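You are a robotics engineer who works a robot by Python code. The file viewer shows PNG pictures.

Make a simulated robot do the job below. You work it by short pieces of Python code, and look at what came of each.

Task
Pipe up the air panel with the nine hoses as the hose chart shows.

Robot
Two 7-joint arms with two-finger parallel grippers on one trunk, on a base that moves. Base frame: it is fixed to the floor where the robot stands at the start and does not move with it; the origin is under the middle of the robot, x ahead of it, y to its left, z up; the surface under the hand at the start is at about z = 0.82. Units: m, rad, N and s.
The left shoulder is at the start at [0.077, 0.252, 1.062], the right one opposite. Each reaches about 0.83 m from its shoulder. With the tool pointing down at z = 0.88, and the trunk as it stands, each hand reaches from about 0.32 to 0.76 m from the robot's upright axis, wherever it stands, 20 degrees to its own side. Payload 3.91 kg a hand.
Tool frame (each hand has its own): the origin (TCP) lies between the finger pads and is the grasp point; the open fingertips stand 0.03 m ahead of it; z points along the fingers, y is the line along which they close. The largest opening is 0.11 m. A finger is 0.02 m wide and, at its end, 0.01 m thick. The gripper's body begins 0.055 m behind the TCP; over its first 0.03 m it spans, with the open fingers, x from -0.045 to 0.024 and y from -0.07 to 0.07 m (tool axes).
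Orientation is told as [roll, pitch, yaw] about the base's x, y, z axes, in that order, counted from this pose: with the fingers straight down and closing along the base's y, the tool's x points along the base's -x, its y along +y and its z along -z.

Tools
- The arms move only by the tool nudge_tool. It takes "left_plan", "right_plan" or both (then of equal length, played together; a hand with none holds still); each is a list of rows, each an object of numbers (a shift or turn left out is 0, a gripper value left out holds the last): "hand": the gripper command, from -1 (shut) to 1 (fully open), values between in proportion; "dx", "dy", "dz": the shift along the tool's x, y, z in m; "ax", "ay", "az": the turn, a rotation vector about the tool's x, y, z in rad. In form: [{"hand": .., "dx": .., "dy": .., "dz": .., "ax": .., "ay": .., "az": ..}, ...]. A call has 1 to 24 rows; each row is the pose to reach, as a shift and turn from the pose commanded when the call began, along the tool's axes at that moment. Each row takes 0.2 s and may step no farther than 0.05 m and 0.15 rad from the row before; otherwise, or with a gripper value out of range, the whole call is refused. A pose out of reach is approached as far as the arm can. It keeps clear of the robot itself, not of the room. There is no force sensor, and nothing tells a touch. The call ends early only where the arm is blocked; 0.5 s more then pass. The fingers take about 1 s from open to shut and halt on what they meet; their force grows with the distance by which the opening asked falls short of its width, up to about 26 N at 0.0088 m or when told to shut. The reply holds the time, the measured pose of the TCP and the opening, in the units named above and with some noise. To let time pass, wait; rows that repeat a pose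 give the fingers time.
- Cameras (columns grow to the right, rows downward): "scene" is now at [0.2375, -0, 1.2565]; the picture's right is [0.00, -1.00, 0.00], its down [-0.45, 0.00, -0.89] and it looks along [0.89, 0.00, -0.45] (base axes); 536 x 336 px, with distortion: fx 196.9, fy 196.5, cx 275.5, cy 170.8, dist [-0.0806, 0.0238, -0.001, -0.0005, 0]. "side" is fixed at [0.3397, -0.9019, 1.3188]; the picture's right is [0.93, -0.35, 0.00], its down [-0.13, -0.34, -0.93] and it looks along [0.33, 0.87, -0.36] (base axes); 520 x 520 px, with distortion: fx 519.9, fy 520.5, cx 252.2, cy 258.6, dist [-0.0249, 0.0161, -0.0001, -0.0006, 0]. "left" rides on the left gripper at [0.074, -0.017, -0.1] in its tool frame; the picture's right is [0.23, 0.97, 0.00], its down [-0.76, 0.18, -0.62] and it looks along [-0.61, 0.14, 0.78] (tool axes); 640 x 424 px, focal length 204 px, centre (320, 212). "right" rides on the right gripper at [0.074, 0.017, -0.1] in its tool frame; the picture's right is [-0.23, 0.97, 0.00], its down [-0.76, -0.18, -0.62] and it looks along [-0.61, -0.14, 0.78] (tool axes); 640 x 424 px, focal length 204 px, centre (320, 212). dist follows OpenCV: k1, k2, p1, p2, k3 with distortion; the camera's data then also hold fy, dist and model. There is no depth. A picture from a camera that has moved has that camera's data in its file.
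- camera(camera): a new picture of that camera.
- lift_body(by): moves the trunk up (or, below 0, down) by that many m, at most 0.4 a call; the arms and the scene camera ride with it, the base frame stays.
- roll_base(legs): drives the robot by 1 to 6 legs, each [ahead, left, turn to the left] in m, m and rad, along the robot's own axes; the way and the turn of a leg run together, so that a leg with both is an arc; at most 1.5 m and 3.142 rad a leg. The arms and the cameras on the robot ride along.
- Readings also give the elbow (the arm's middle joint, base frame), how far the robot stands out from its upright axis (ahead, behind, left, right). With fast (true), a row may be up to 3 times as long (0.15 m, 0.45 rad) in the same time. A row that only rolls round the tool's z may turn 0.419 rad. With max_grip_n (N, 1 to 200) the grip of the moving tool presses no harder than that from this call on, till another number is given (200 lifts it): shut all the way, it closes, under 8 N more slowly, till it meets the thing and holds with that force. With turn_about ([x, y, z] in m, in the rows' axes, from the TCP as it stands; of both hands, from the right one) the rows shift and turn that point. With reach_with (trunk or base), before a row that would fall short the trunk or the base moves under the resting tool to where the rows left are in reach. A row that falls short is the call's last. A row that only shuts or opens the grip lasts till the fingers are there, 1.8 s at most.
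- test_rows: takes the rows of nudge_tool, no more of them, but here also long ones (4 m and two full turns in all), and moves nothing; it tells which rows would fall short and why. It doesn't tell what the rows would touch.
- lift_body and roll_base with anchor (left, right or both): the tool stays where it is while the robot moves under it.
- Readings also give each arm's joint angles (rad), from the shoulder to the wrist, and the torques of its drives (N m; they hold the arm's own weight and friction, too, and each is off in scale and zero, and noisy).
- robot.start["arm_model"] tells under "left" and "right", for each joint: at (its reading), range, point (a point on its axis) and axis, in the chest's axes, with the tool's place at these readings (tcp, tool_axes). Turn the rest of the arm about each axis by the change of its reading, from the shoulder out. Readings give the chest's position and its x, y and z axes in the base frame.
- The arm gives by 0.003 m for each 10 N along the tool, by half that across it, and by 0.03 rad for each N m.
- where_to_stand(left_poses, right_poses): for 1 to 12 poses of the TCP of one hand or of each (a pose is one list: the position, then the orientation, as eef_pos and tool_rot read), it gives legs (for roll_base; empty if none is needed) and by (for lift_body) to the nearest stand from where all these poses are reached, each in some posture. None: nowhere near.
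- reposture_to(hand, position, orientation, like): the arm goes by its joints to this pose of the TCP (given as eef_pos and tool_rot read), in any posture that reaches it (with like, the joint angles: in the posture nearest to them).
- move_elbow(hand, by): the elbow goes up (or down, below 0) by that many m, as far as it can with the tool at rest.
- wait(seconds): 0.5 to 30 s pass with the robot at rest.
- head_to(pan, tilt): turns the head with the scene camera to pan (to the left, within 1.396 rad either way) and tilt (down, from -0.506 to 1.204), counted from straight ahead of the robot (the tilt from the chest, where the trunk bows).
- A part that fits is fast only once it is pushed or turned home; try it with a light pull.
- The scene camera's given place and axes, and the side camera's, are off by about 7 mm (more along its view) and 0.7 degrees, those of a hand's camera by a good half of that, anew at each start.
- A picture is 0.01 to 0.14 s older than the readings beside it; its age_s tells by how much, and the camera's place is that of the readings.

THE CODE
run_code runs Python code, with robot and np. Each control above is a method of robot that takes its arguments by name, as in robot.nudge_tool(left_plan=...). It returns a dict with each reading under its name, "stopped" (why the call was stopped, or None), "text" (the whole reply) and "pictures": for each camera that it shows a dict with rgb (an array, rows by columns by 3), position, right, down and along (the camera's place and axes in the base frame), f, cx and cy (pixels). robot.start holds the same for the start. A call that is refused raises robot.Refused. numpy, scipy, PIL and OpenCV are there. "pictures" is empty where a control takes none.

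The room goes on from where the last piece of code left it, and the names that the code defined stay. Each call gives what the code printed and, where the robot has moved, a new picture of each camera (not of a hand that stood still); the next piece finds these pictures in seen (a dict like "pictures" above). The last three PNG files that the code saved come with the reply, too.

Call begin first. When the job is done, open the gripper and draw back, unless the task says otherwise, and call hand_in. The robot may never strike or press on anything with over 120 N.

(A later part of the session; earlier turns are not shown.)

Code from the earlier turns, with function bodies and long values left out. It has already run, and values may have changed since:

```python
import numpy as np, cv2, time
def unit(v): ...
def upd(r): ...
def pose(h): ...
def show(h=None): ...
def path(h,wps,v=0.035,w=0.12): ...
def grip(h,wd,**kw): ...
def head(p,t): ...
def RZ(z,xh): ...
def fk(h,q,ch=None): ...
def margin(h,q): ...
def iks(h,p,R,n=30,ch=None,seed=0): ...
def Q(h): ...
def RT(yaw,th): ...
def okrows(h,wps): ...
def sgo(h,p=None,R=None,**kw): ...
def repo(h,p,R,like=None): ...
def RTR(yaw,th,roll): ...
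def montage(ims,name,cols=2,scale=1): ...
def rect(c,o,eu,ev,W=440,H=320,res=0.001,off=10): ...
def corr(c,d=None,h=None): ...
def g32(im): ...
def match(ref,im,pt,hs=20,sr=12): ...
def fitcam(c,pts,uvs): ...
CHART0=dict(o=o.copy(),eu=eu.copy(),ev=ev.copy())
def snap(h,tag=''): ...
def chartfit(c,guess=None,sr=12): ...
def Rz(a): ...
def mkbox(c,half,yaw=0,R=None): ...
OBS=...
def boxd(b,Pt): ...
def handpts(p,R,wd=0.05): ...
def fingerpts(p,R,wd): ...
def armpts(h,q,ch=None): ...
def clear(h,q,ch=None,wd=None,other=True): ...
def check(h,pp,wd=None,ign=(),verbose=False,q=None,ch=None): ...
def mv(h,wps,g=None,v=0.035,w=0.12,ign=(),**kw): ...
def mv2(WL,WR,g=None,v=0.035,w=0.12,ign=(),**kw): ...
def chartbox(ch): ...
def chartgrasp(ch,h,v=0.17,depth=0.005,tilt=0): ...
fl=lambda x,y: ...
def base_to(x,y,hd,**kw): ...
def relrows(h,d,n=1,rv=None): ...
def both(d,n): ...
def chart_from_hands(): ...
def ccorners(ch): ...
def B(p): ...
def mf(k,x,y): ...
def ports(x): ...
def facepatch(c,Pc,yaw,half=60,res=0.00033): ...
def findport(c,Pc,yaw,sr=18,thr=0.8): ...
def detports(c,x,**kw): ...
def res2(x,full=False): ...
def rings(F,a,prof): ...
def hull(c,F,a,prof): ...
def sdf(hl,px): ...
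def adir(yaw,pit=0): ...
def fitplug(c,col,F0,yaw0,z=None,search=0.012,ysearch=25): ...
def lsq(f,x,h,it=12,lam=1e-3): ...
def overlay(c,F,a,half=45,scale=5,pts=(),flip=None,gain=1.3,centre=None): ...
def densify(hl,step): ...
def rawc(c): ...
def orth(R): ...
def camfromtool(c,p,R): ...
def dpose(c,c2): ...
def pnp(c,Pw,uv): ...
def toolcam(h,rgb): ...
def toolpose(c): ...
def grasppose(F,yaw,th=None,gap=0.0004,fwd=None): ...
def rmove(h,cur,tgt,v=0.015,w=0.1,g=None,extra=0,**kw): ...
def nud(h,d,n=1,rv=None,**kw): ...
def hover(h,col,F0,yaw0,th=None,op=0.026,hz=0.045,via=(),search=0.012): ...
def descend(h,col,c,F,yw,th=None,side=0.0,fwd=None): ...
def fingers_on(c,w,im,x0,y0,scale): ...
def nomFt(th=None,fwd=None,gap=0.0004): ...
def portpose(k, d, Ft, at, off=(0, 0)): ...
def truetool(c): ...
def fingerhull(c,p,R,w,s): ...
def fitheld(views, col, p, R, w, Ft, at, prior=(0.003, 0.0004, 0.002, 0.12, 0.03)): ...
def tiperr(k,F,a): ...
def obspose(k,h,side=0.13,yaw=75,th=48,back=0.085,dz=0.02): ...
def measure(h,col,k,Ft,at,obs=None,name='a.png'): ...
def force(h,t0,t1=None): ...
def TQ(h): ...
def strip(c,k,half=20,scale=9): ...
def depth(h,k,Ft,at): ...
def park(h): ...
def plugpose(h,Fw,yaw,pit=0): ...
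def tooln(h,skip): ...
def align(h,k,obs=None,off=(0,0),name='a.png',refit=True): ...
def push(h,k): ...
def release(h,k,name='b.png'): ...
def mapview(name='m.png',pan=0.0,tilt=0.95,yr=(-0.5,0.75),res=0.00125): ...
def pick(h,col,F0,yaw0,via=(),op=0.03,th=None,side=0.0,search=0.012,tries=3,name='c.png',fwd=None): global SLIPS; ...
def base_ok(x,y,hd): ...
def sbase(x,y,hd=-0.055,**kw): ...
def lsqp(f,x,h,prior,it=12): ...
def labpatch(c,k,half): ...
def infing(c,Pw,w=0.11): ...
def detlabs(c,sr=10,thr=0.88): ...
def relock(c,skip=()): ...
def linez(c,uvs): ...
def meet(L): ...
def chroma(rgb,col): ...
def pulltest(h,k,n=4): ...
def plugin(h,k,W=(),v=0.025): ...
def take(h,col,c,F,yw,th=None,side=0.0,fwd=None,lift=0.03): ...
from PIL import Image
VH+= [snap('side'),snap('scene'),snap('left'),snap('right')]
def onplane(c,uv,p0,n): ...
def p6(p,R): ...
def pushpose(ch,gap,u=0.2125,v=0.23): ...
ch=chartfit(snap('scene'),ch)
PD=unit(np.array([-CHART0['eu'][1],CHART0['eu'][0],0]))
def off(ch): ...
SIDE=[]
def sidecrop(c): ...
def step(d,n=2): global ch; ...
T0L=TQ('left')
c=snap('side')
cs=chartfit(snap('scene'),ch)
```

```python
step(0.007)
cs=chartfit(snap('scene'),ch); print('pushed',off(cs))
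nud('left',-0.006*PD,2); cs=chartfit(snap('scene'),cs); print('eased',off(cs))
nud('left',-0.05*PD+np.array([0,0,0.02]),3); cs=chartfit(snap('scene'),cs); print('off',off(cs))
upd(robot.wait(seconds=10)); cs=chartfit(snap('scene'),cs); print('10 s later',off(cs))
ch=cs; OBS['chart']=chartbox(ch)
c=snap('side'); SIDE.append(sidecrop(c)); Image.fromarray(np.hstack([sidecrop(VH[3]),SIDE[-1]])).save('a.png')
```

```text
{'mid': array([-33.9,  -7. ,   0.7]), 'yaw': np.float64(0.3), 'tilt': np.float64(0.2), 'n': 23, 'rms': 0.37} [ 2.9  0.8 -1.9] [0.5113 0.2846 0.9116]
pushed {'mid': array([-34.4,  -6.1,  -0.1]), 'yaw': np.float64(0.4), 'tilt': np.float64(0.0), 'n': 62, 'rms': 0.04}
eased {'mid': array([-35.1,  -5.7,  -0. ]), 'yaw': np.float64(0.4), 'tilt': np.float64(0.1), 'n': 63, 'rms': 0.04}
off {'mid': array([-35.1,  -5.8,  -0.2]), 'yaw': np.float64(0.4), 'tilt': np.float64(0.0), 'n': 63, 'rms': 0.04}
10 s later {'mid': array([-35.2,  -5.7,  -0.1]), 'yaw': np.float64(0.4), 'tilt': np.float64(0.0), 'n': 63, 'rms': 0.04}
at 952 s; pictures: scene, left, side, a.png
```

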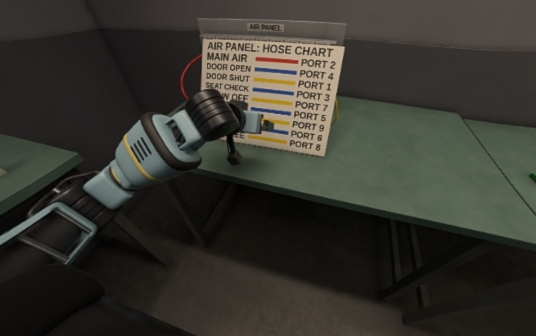

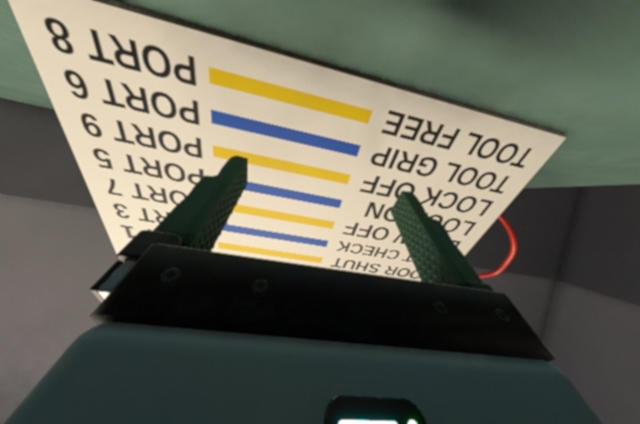

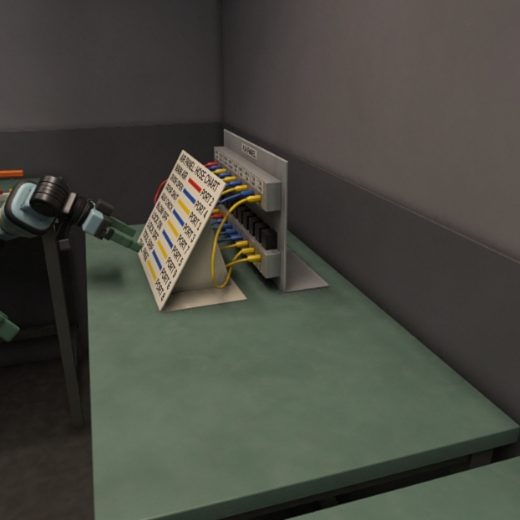

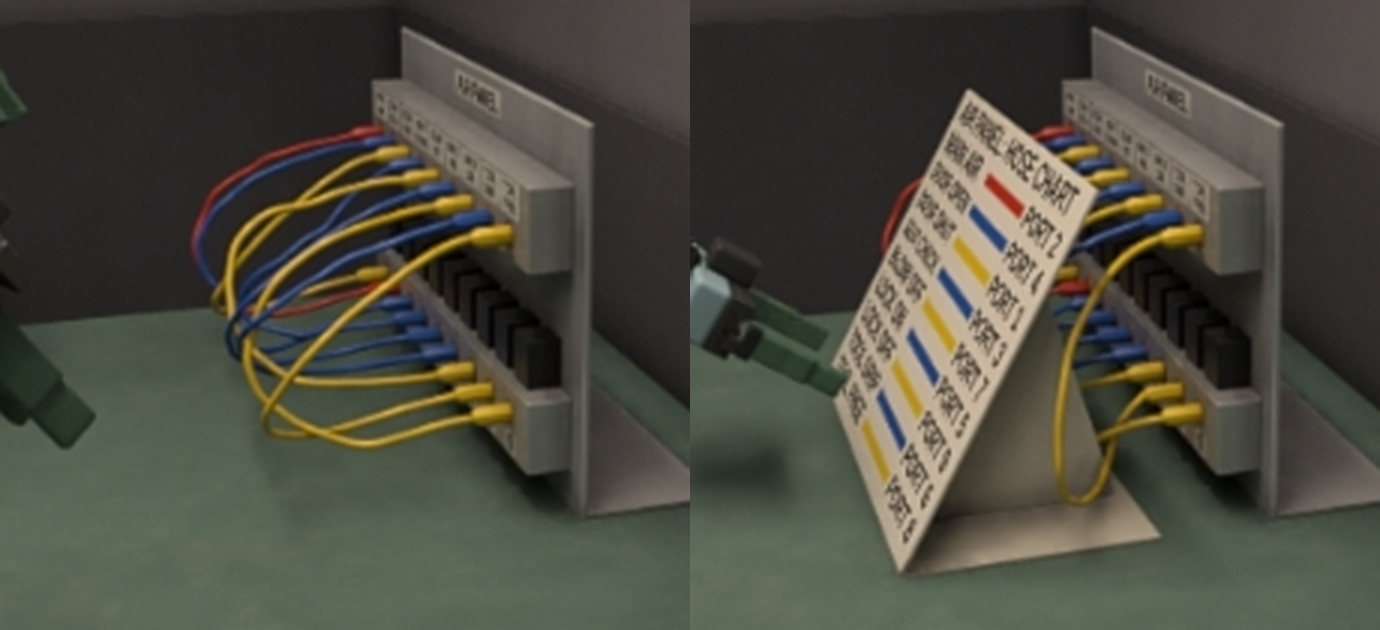

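```python
mv('left',[(B([0.50,0.28,1.03]),RT(-15,40))],v=0.025)
sbase(-0.03,0.02,-0.046)
OBS['loops']=mkbox(np.array([0.66,0.34,0.94]),[0.09,0.29,0.11],R=Rz(-0.053))
p=np.array([0.66,-0.06,1.03]); R=RZ(unit(np.array([0.15,0.9,-0.38])),np.array([0,0,-1.]))
for R in (RT(75,60),RT(70,55),RT(60,50)):
    W=[(np.array([0.55,-0.18,1.06]),RT(45,45)),(p,R)]
    print(R[:,2],check('right',path('right',W,0.03,0.2),verbose=True),okrows('right',W))
show()
```

```text
base [-0.0346, 0.0244, -0.052] None head pan, tilt: [0.278, 0.801]
right ik True margin 0.26 [ 1.89  0.23 -0.65  1.01  1.59 -1.35 -0.78] {}
[ 0.2241  0.8365 -0.5   ] True True
right ik True margin 0.26 [ 1.91  0.25 -0.7   1.07  1.5  -1.35 -0.64] {}
[ 0.2802  0.7698 -0.5736] True True
right ik True margin 0.26 [ 1.93  0.27 -0.76  1.18  1.35 -1.33 -0.38] {}
[ 0.383   0.6634 -0.6428] True True
left [0.4806, 0.2748, 1.0292] [0.001, -0.695, -0.265] w 0.105 q [1.681, 0.949, -0.527, 2.238, 1.19, -1.782, 0.738] elbow [0.2653, 0.5255, 0.9838]
right [0.3898, -0.3254, 1.0297] [0.0, -0.617, 0.386] w 0.0317 q [1.56, 1.337, -0.405, 2.292, 1.59, -1.548, 0.454] elbow [0.1052, -0.5568, 1.0217]
at 956 s; pictures: scene, right, left, side
```

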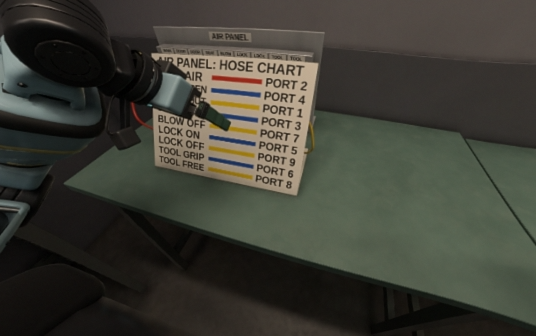

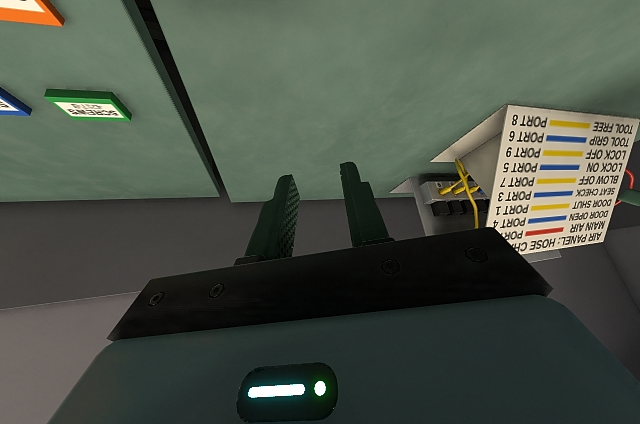

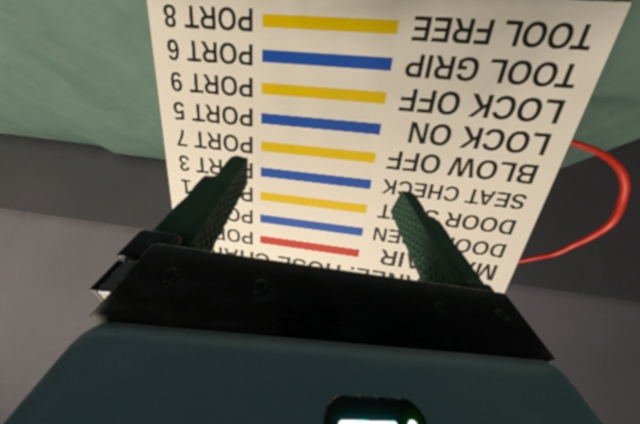

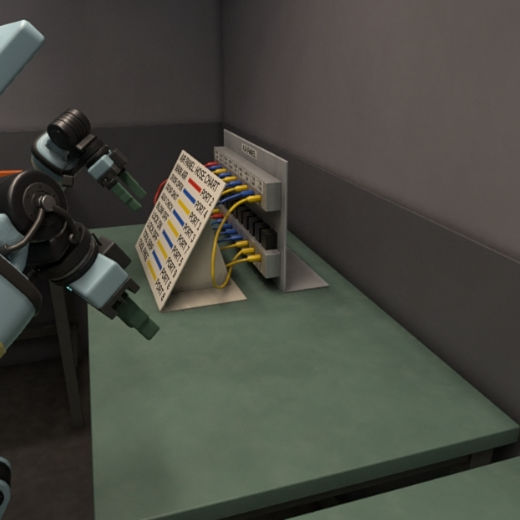

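```python
grip('right',0.105)
mv('right',[(np.array([0.55,-0.18,1.06]),RT(45,45)),(np.array([0.68,-0.05,1.04]),RT(78,68))],v=0.025)
cs_=[snap('right') for i in range(4)]
A=np.mean([c['rgb'].astype(float) for c in cs_],0); A=np.clip((A/255)**0.75*255*1.1,0,255).astype(np.uint8)
Image.fromarray(A).rotate(180).crop((160,100,520,424)).resize((1260,1134),Image.LANCZOS).save('a.png')
show()
```

```text
left [0.4805, 0.2745, 1.0296] [0.001, -0.695, -0.265] w 0.105 q [1.681, 0.949, -0.527, 2.238, 1.19, -1.782, 0.738] elbow [0.2644, 0.5246, 0.9816]
right [0.679, -0.0523, 1.0371] [0.011, -1.185, 1.347] w 0.1044 q [1.923, 0.145, -0.557, 0.791, 1.655, -1.351, -0.974] elbow [0.3618, -0.2793, 1.0019]
at 961 s; pictures: scene, right, side, a.png
```

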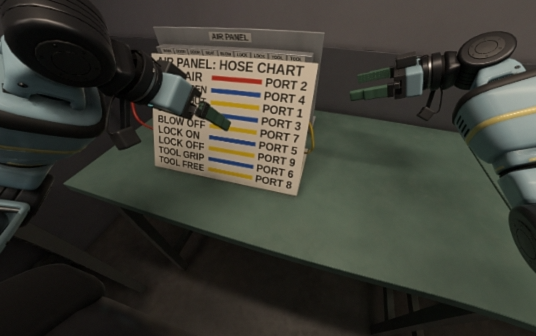

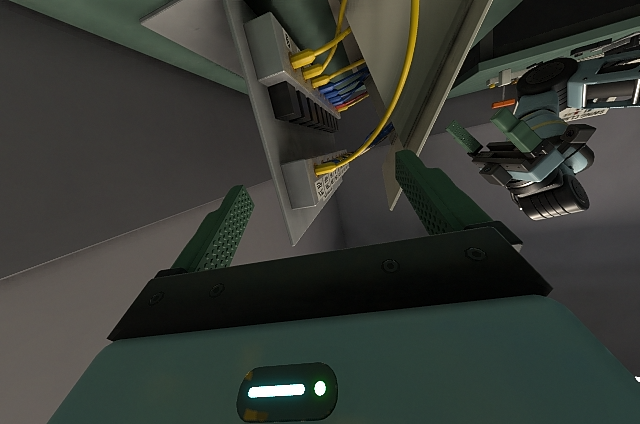

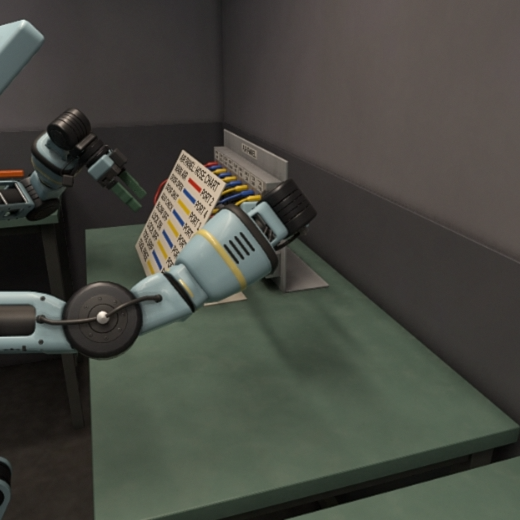

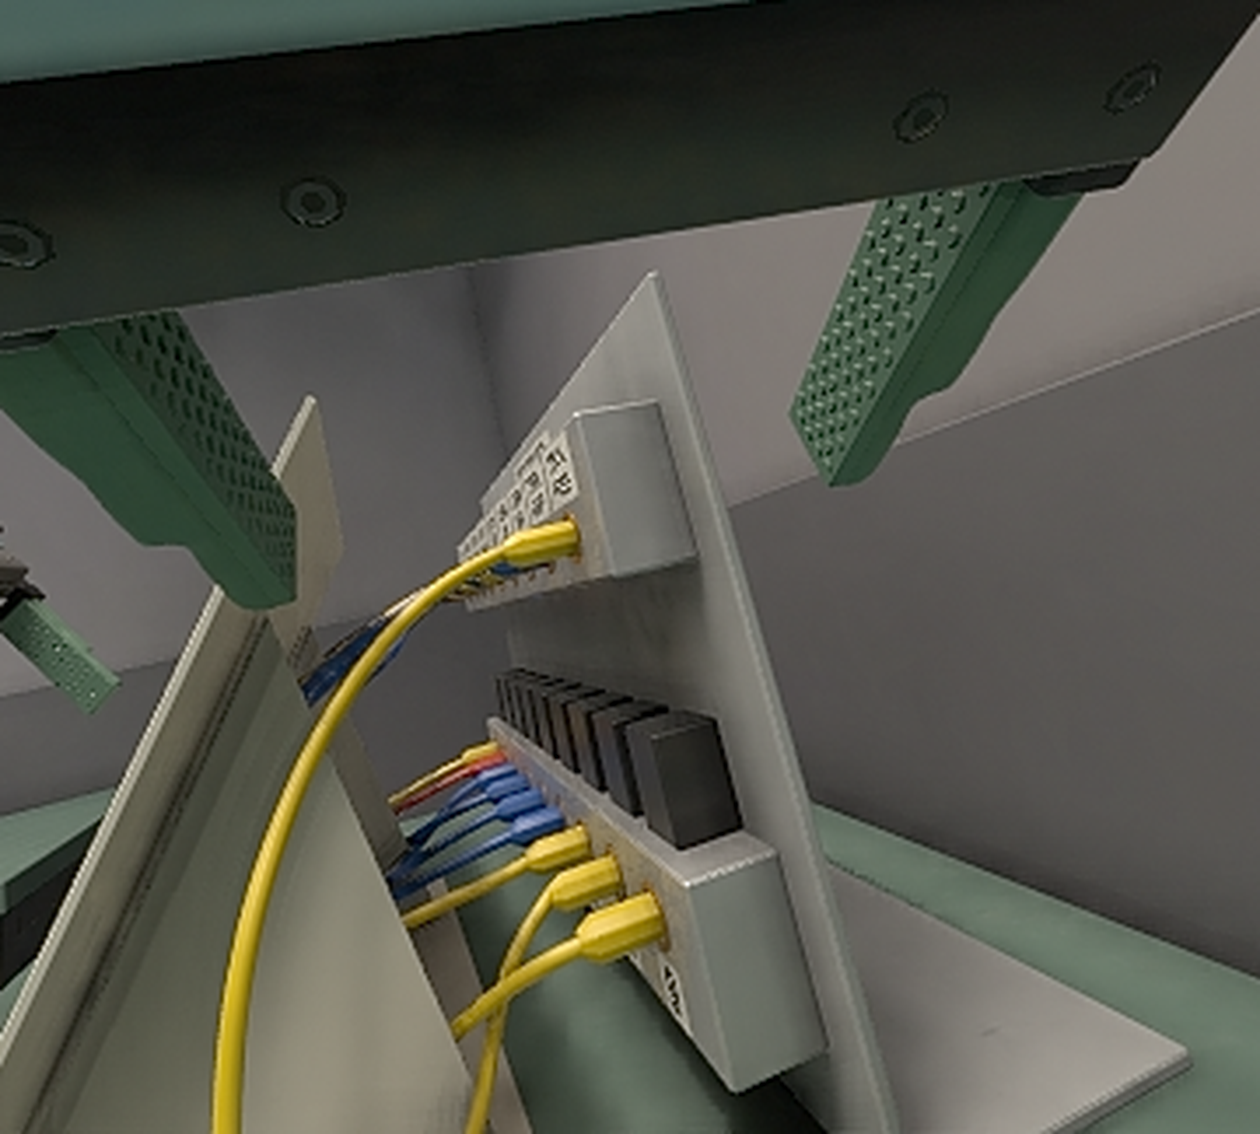

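```python
mv('right',[(np.array([0.675,-0.02,1.15]),RT(78,66))],v=0.025)
cs_=[snap('right') for i in range(4)]
A=np.mean([c['rgb'].astype(float) for c in cs_],0); A=np.clip((A/255)**0.75*255*1.1,0,255).astype(np.uint8)
Image.fromarray(A).rotate(180).crop((200,210,440,424)).resize((1200,1070),Image.LANCZOS).save('a.png')
mv('right',[(np.array([0.55,-0.18,1.10]),RT(45,45)),(B([0.45,-0.33,1.06]),RT(22,35))],v=0.03)
sbase(-0.18,0.02,-0.05)
head(0.3,0.7)
upd(robot.wait(seconds=5))
cs=chartfit(snap('scene'),ch); print(off(cs))
now=np.mean([snap('side')['rgb'].astype(float) for i in range(4)],0).astype(np.uint8)
crop=lambda a:np.array(Image.fromarray(a).crop((195,150,285,275)).resize((630,875),Image.LANCZOS))
Image.fromarray(np.hstack([crop(VH[3]['rgb']),crop(now)])).save('b.png')
first=np.array(Image.open('pics/000_side.png').convert('RGB'))
c1=dict(snap('side')); c0=dict(c1); c0['rgb']=first
f0=chartfit(c0,CHART0); f1=chartfit(c1,cs)
if f0 and f1: print('side camera, now minus start',(1000*(f1['mid']-f0['mid'])).round(1),f0['n'],f1['n'],f0['rms'],f1['rms'])
show()
```

```text
base [-0.1747, 0.0148, -0.047] None head pan, tilt: [0.278, 0.801]
{'mid': array([-35.9,  -6.2,   0.1]), 'yaw': np.float64(0.3), 'tilt': np.float64(0.0), 'n': 68, 'rms': 0.04}
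side camera, now minus start [-34.9  -6.8  -0. ] 60 56 0.06874613811668115 0.06874083560593346
left [0.3392, 0.2694, 1.031] [0.0, -0.695, -0.266] w 0.105 q [1.676, 0.949, -0.527, 2.238, 1.189, -1.778, 0.737] elbow [0.1208, 0.5181, 0.9815]
right [0.2575, -0.3305, 1.0641] [-0.007, -0.612, 0.391] w 0.1044 q [1.73, 1.241, -0.466, 2.203, 1.602, -1.676, 0.447] elbow [-0.0079, -0.5509, 1.0282]
at 974 s; pictures: scene, right, left, side, a.png, b.png
```

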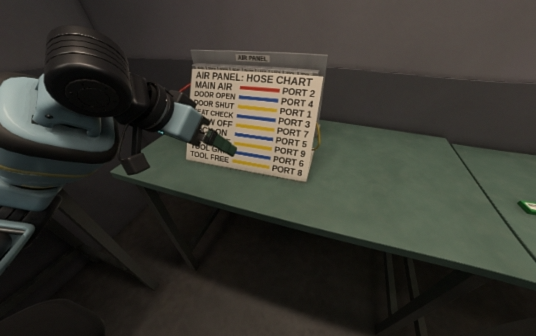

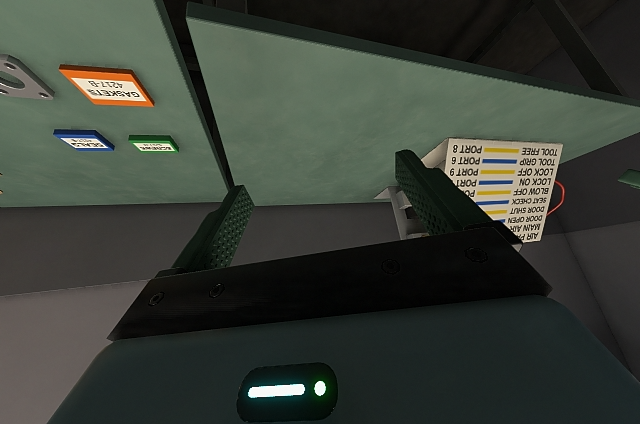

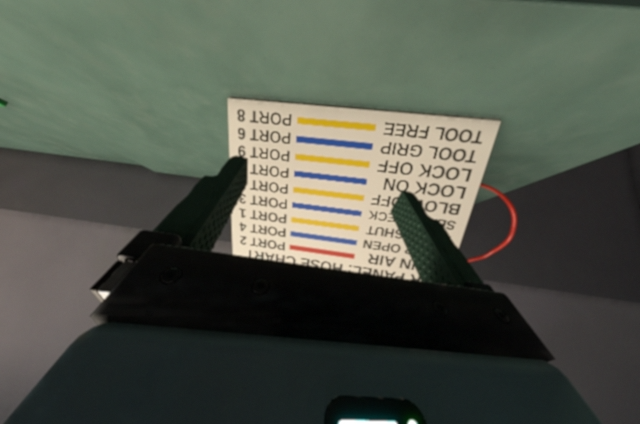

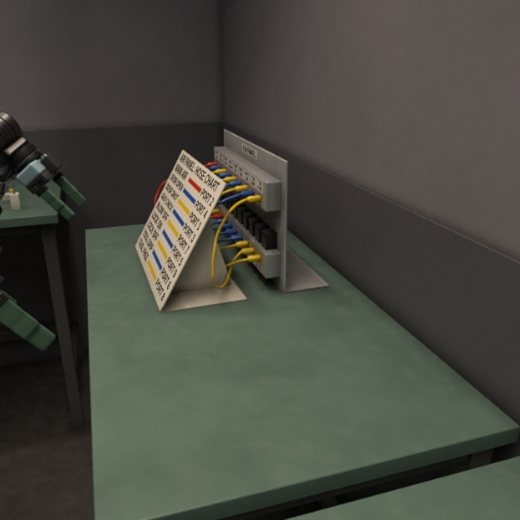

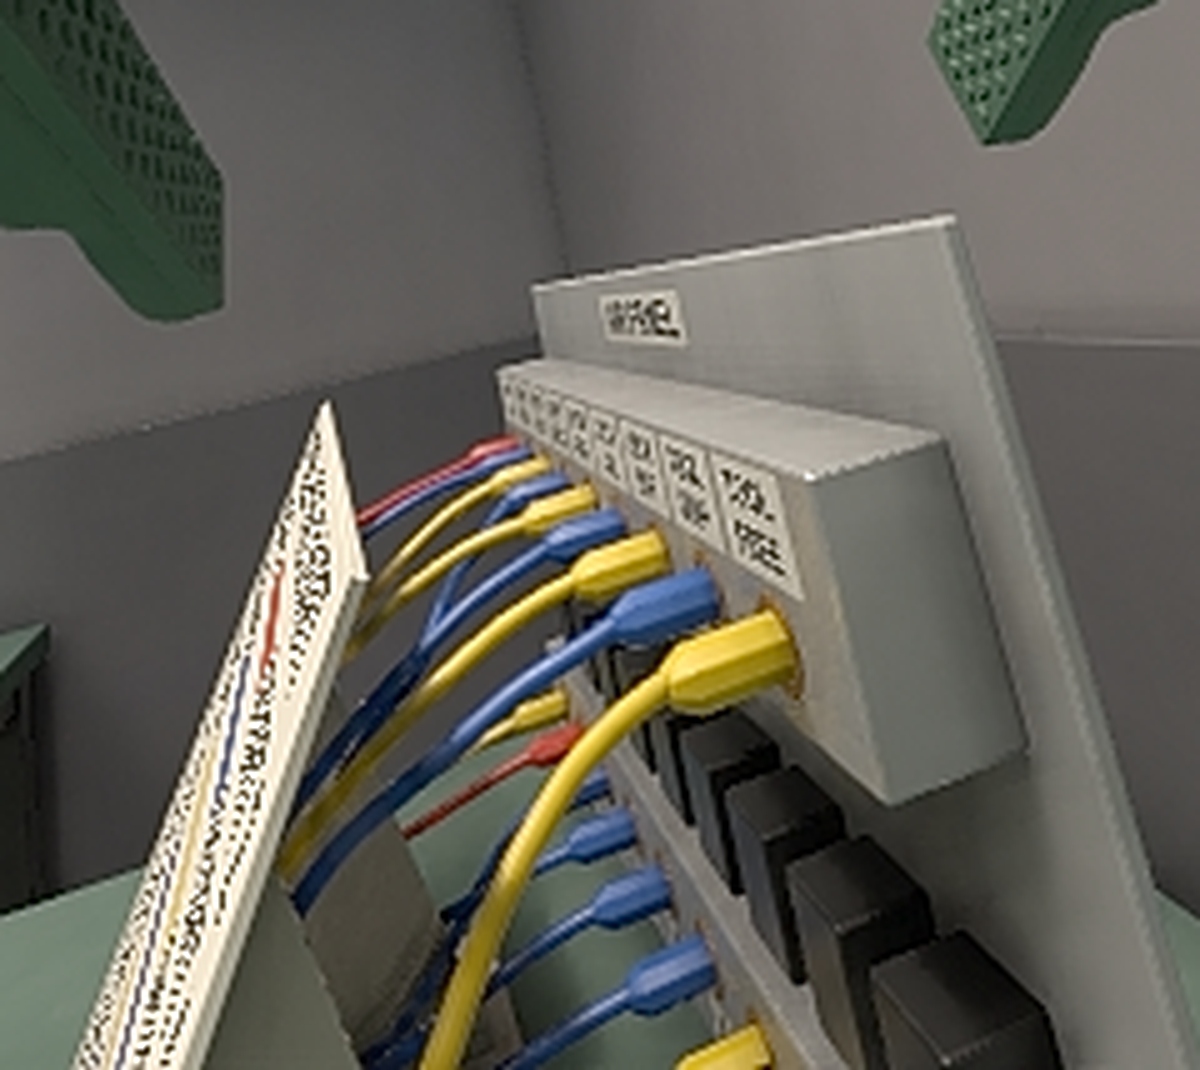

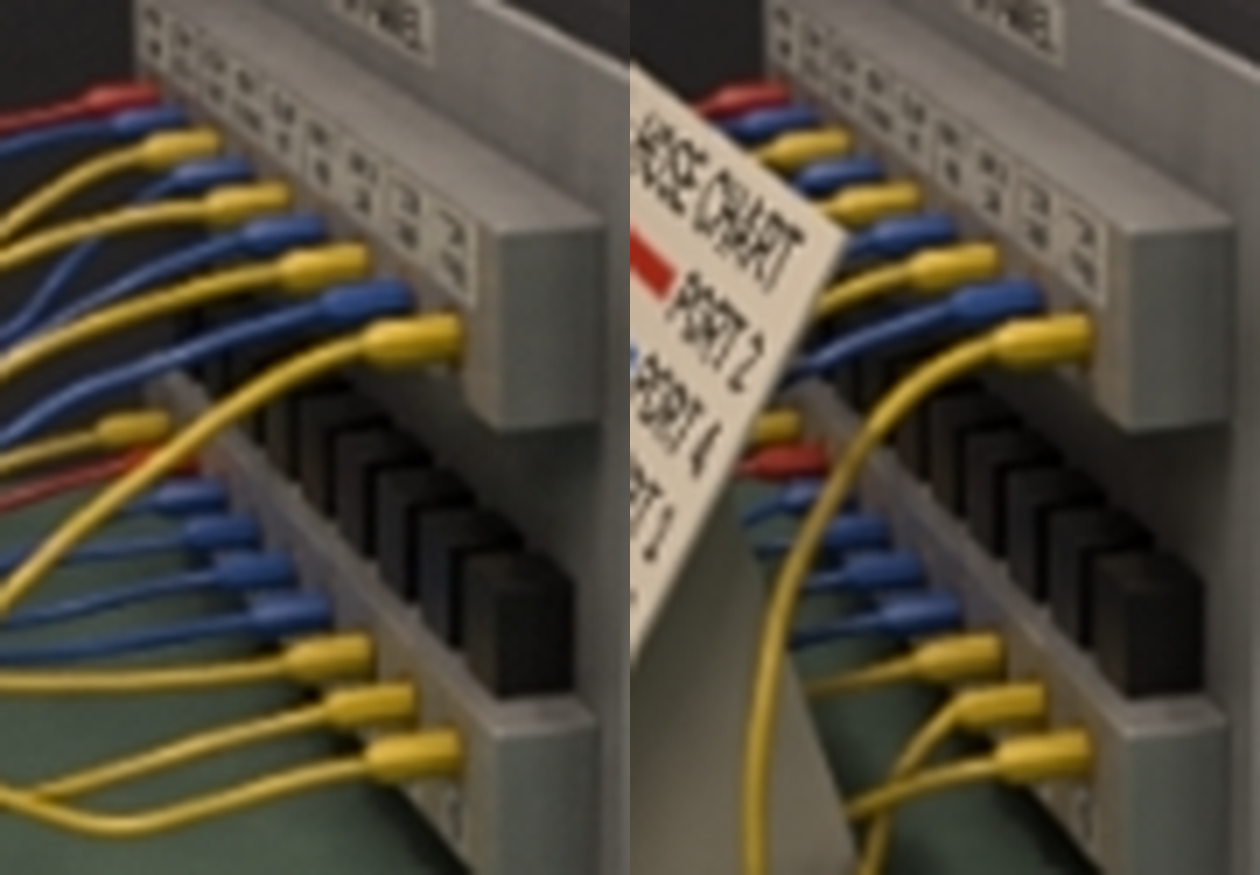

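Request:
hand_in()

```text
Handed in.
```

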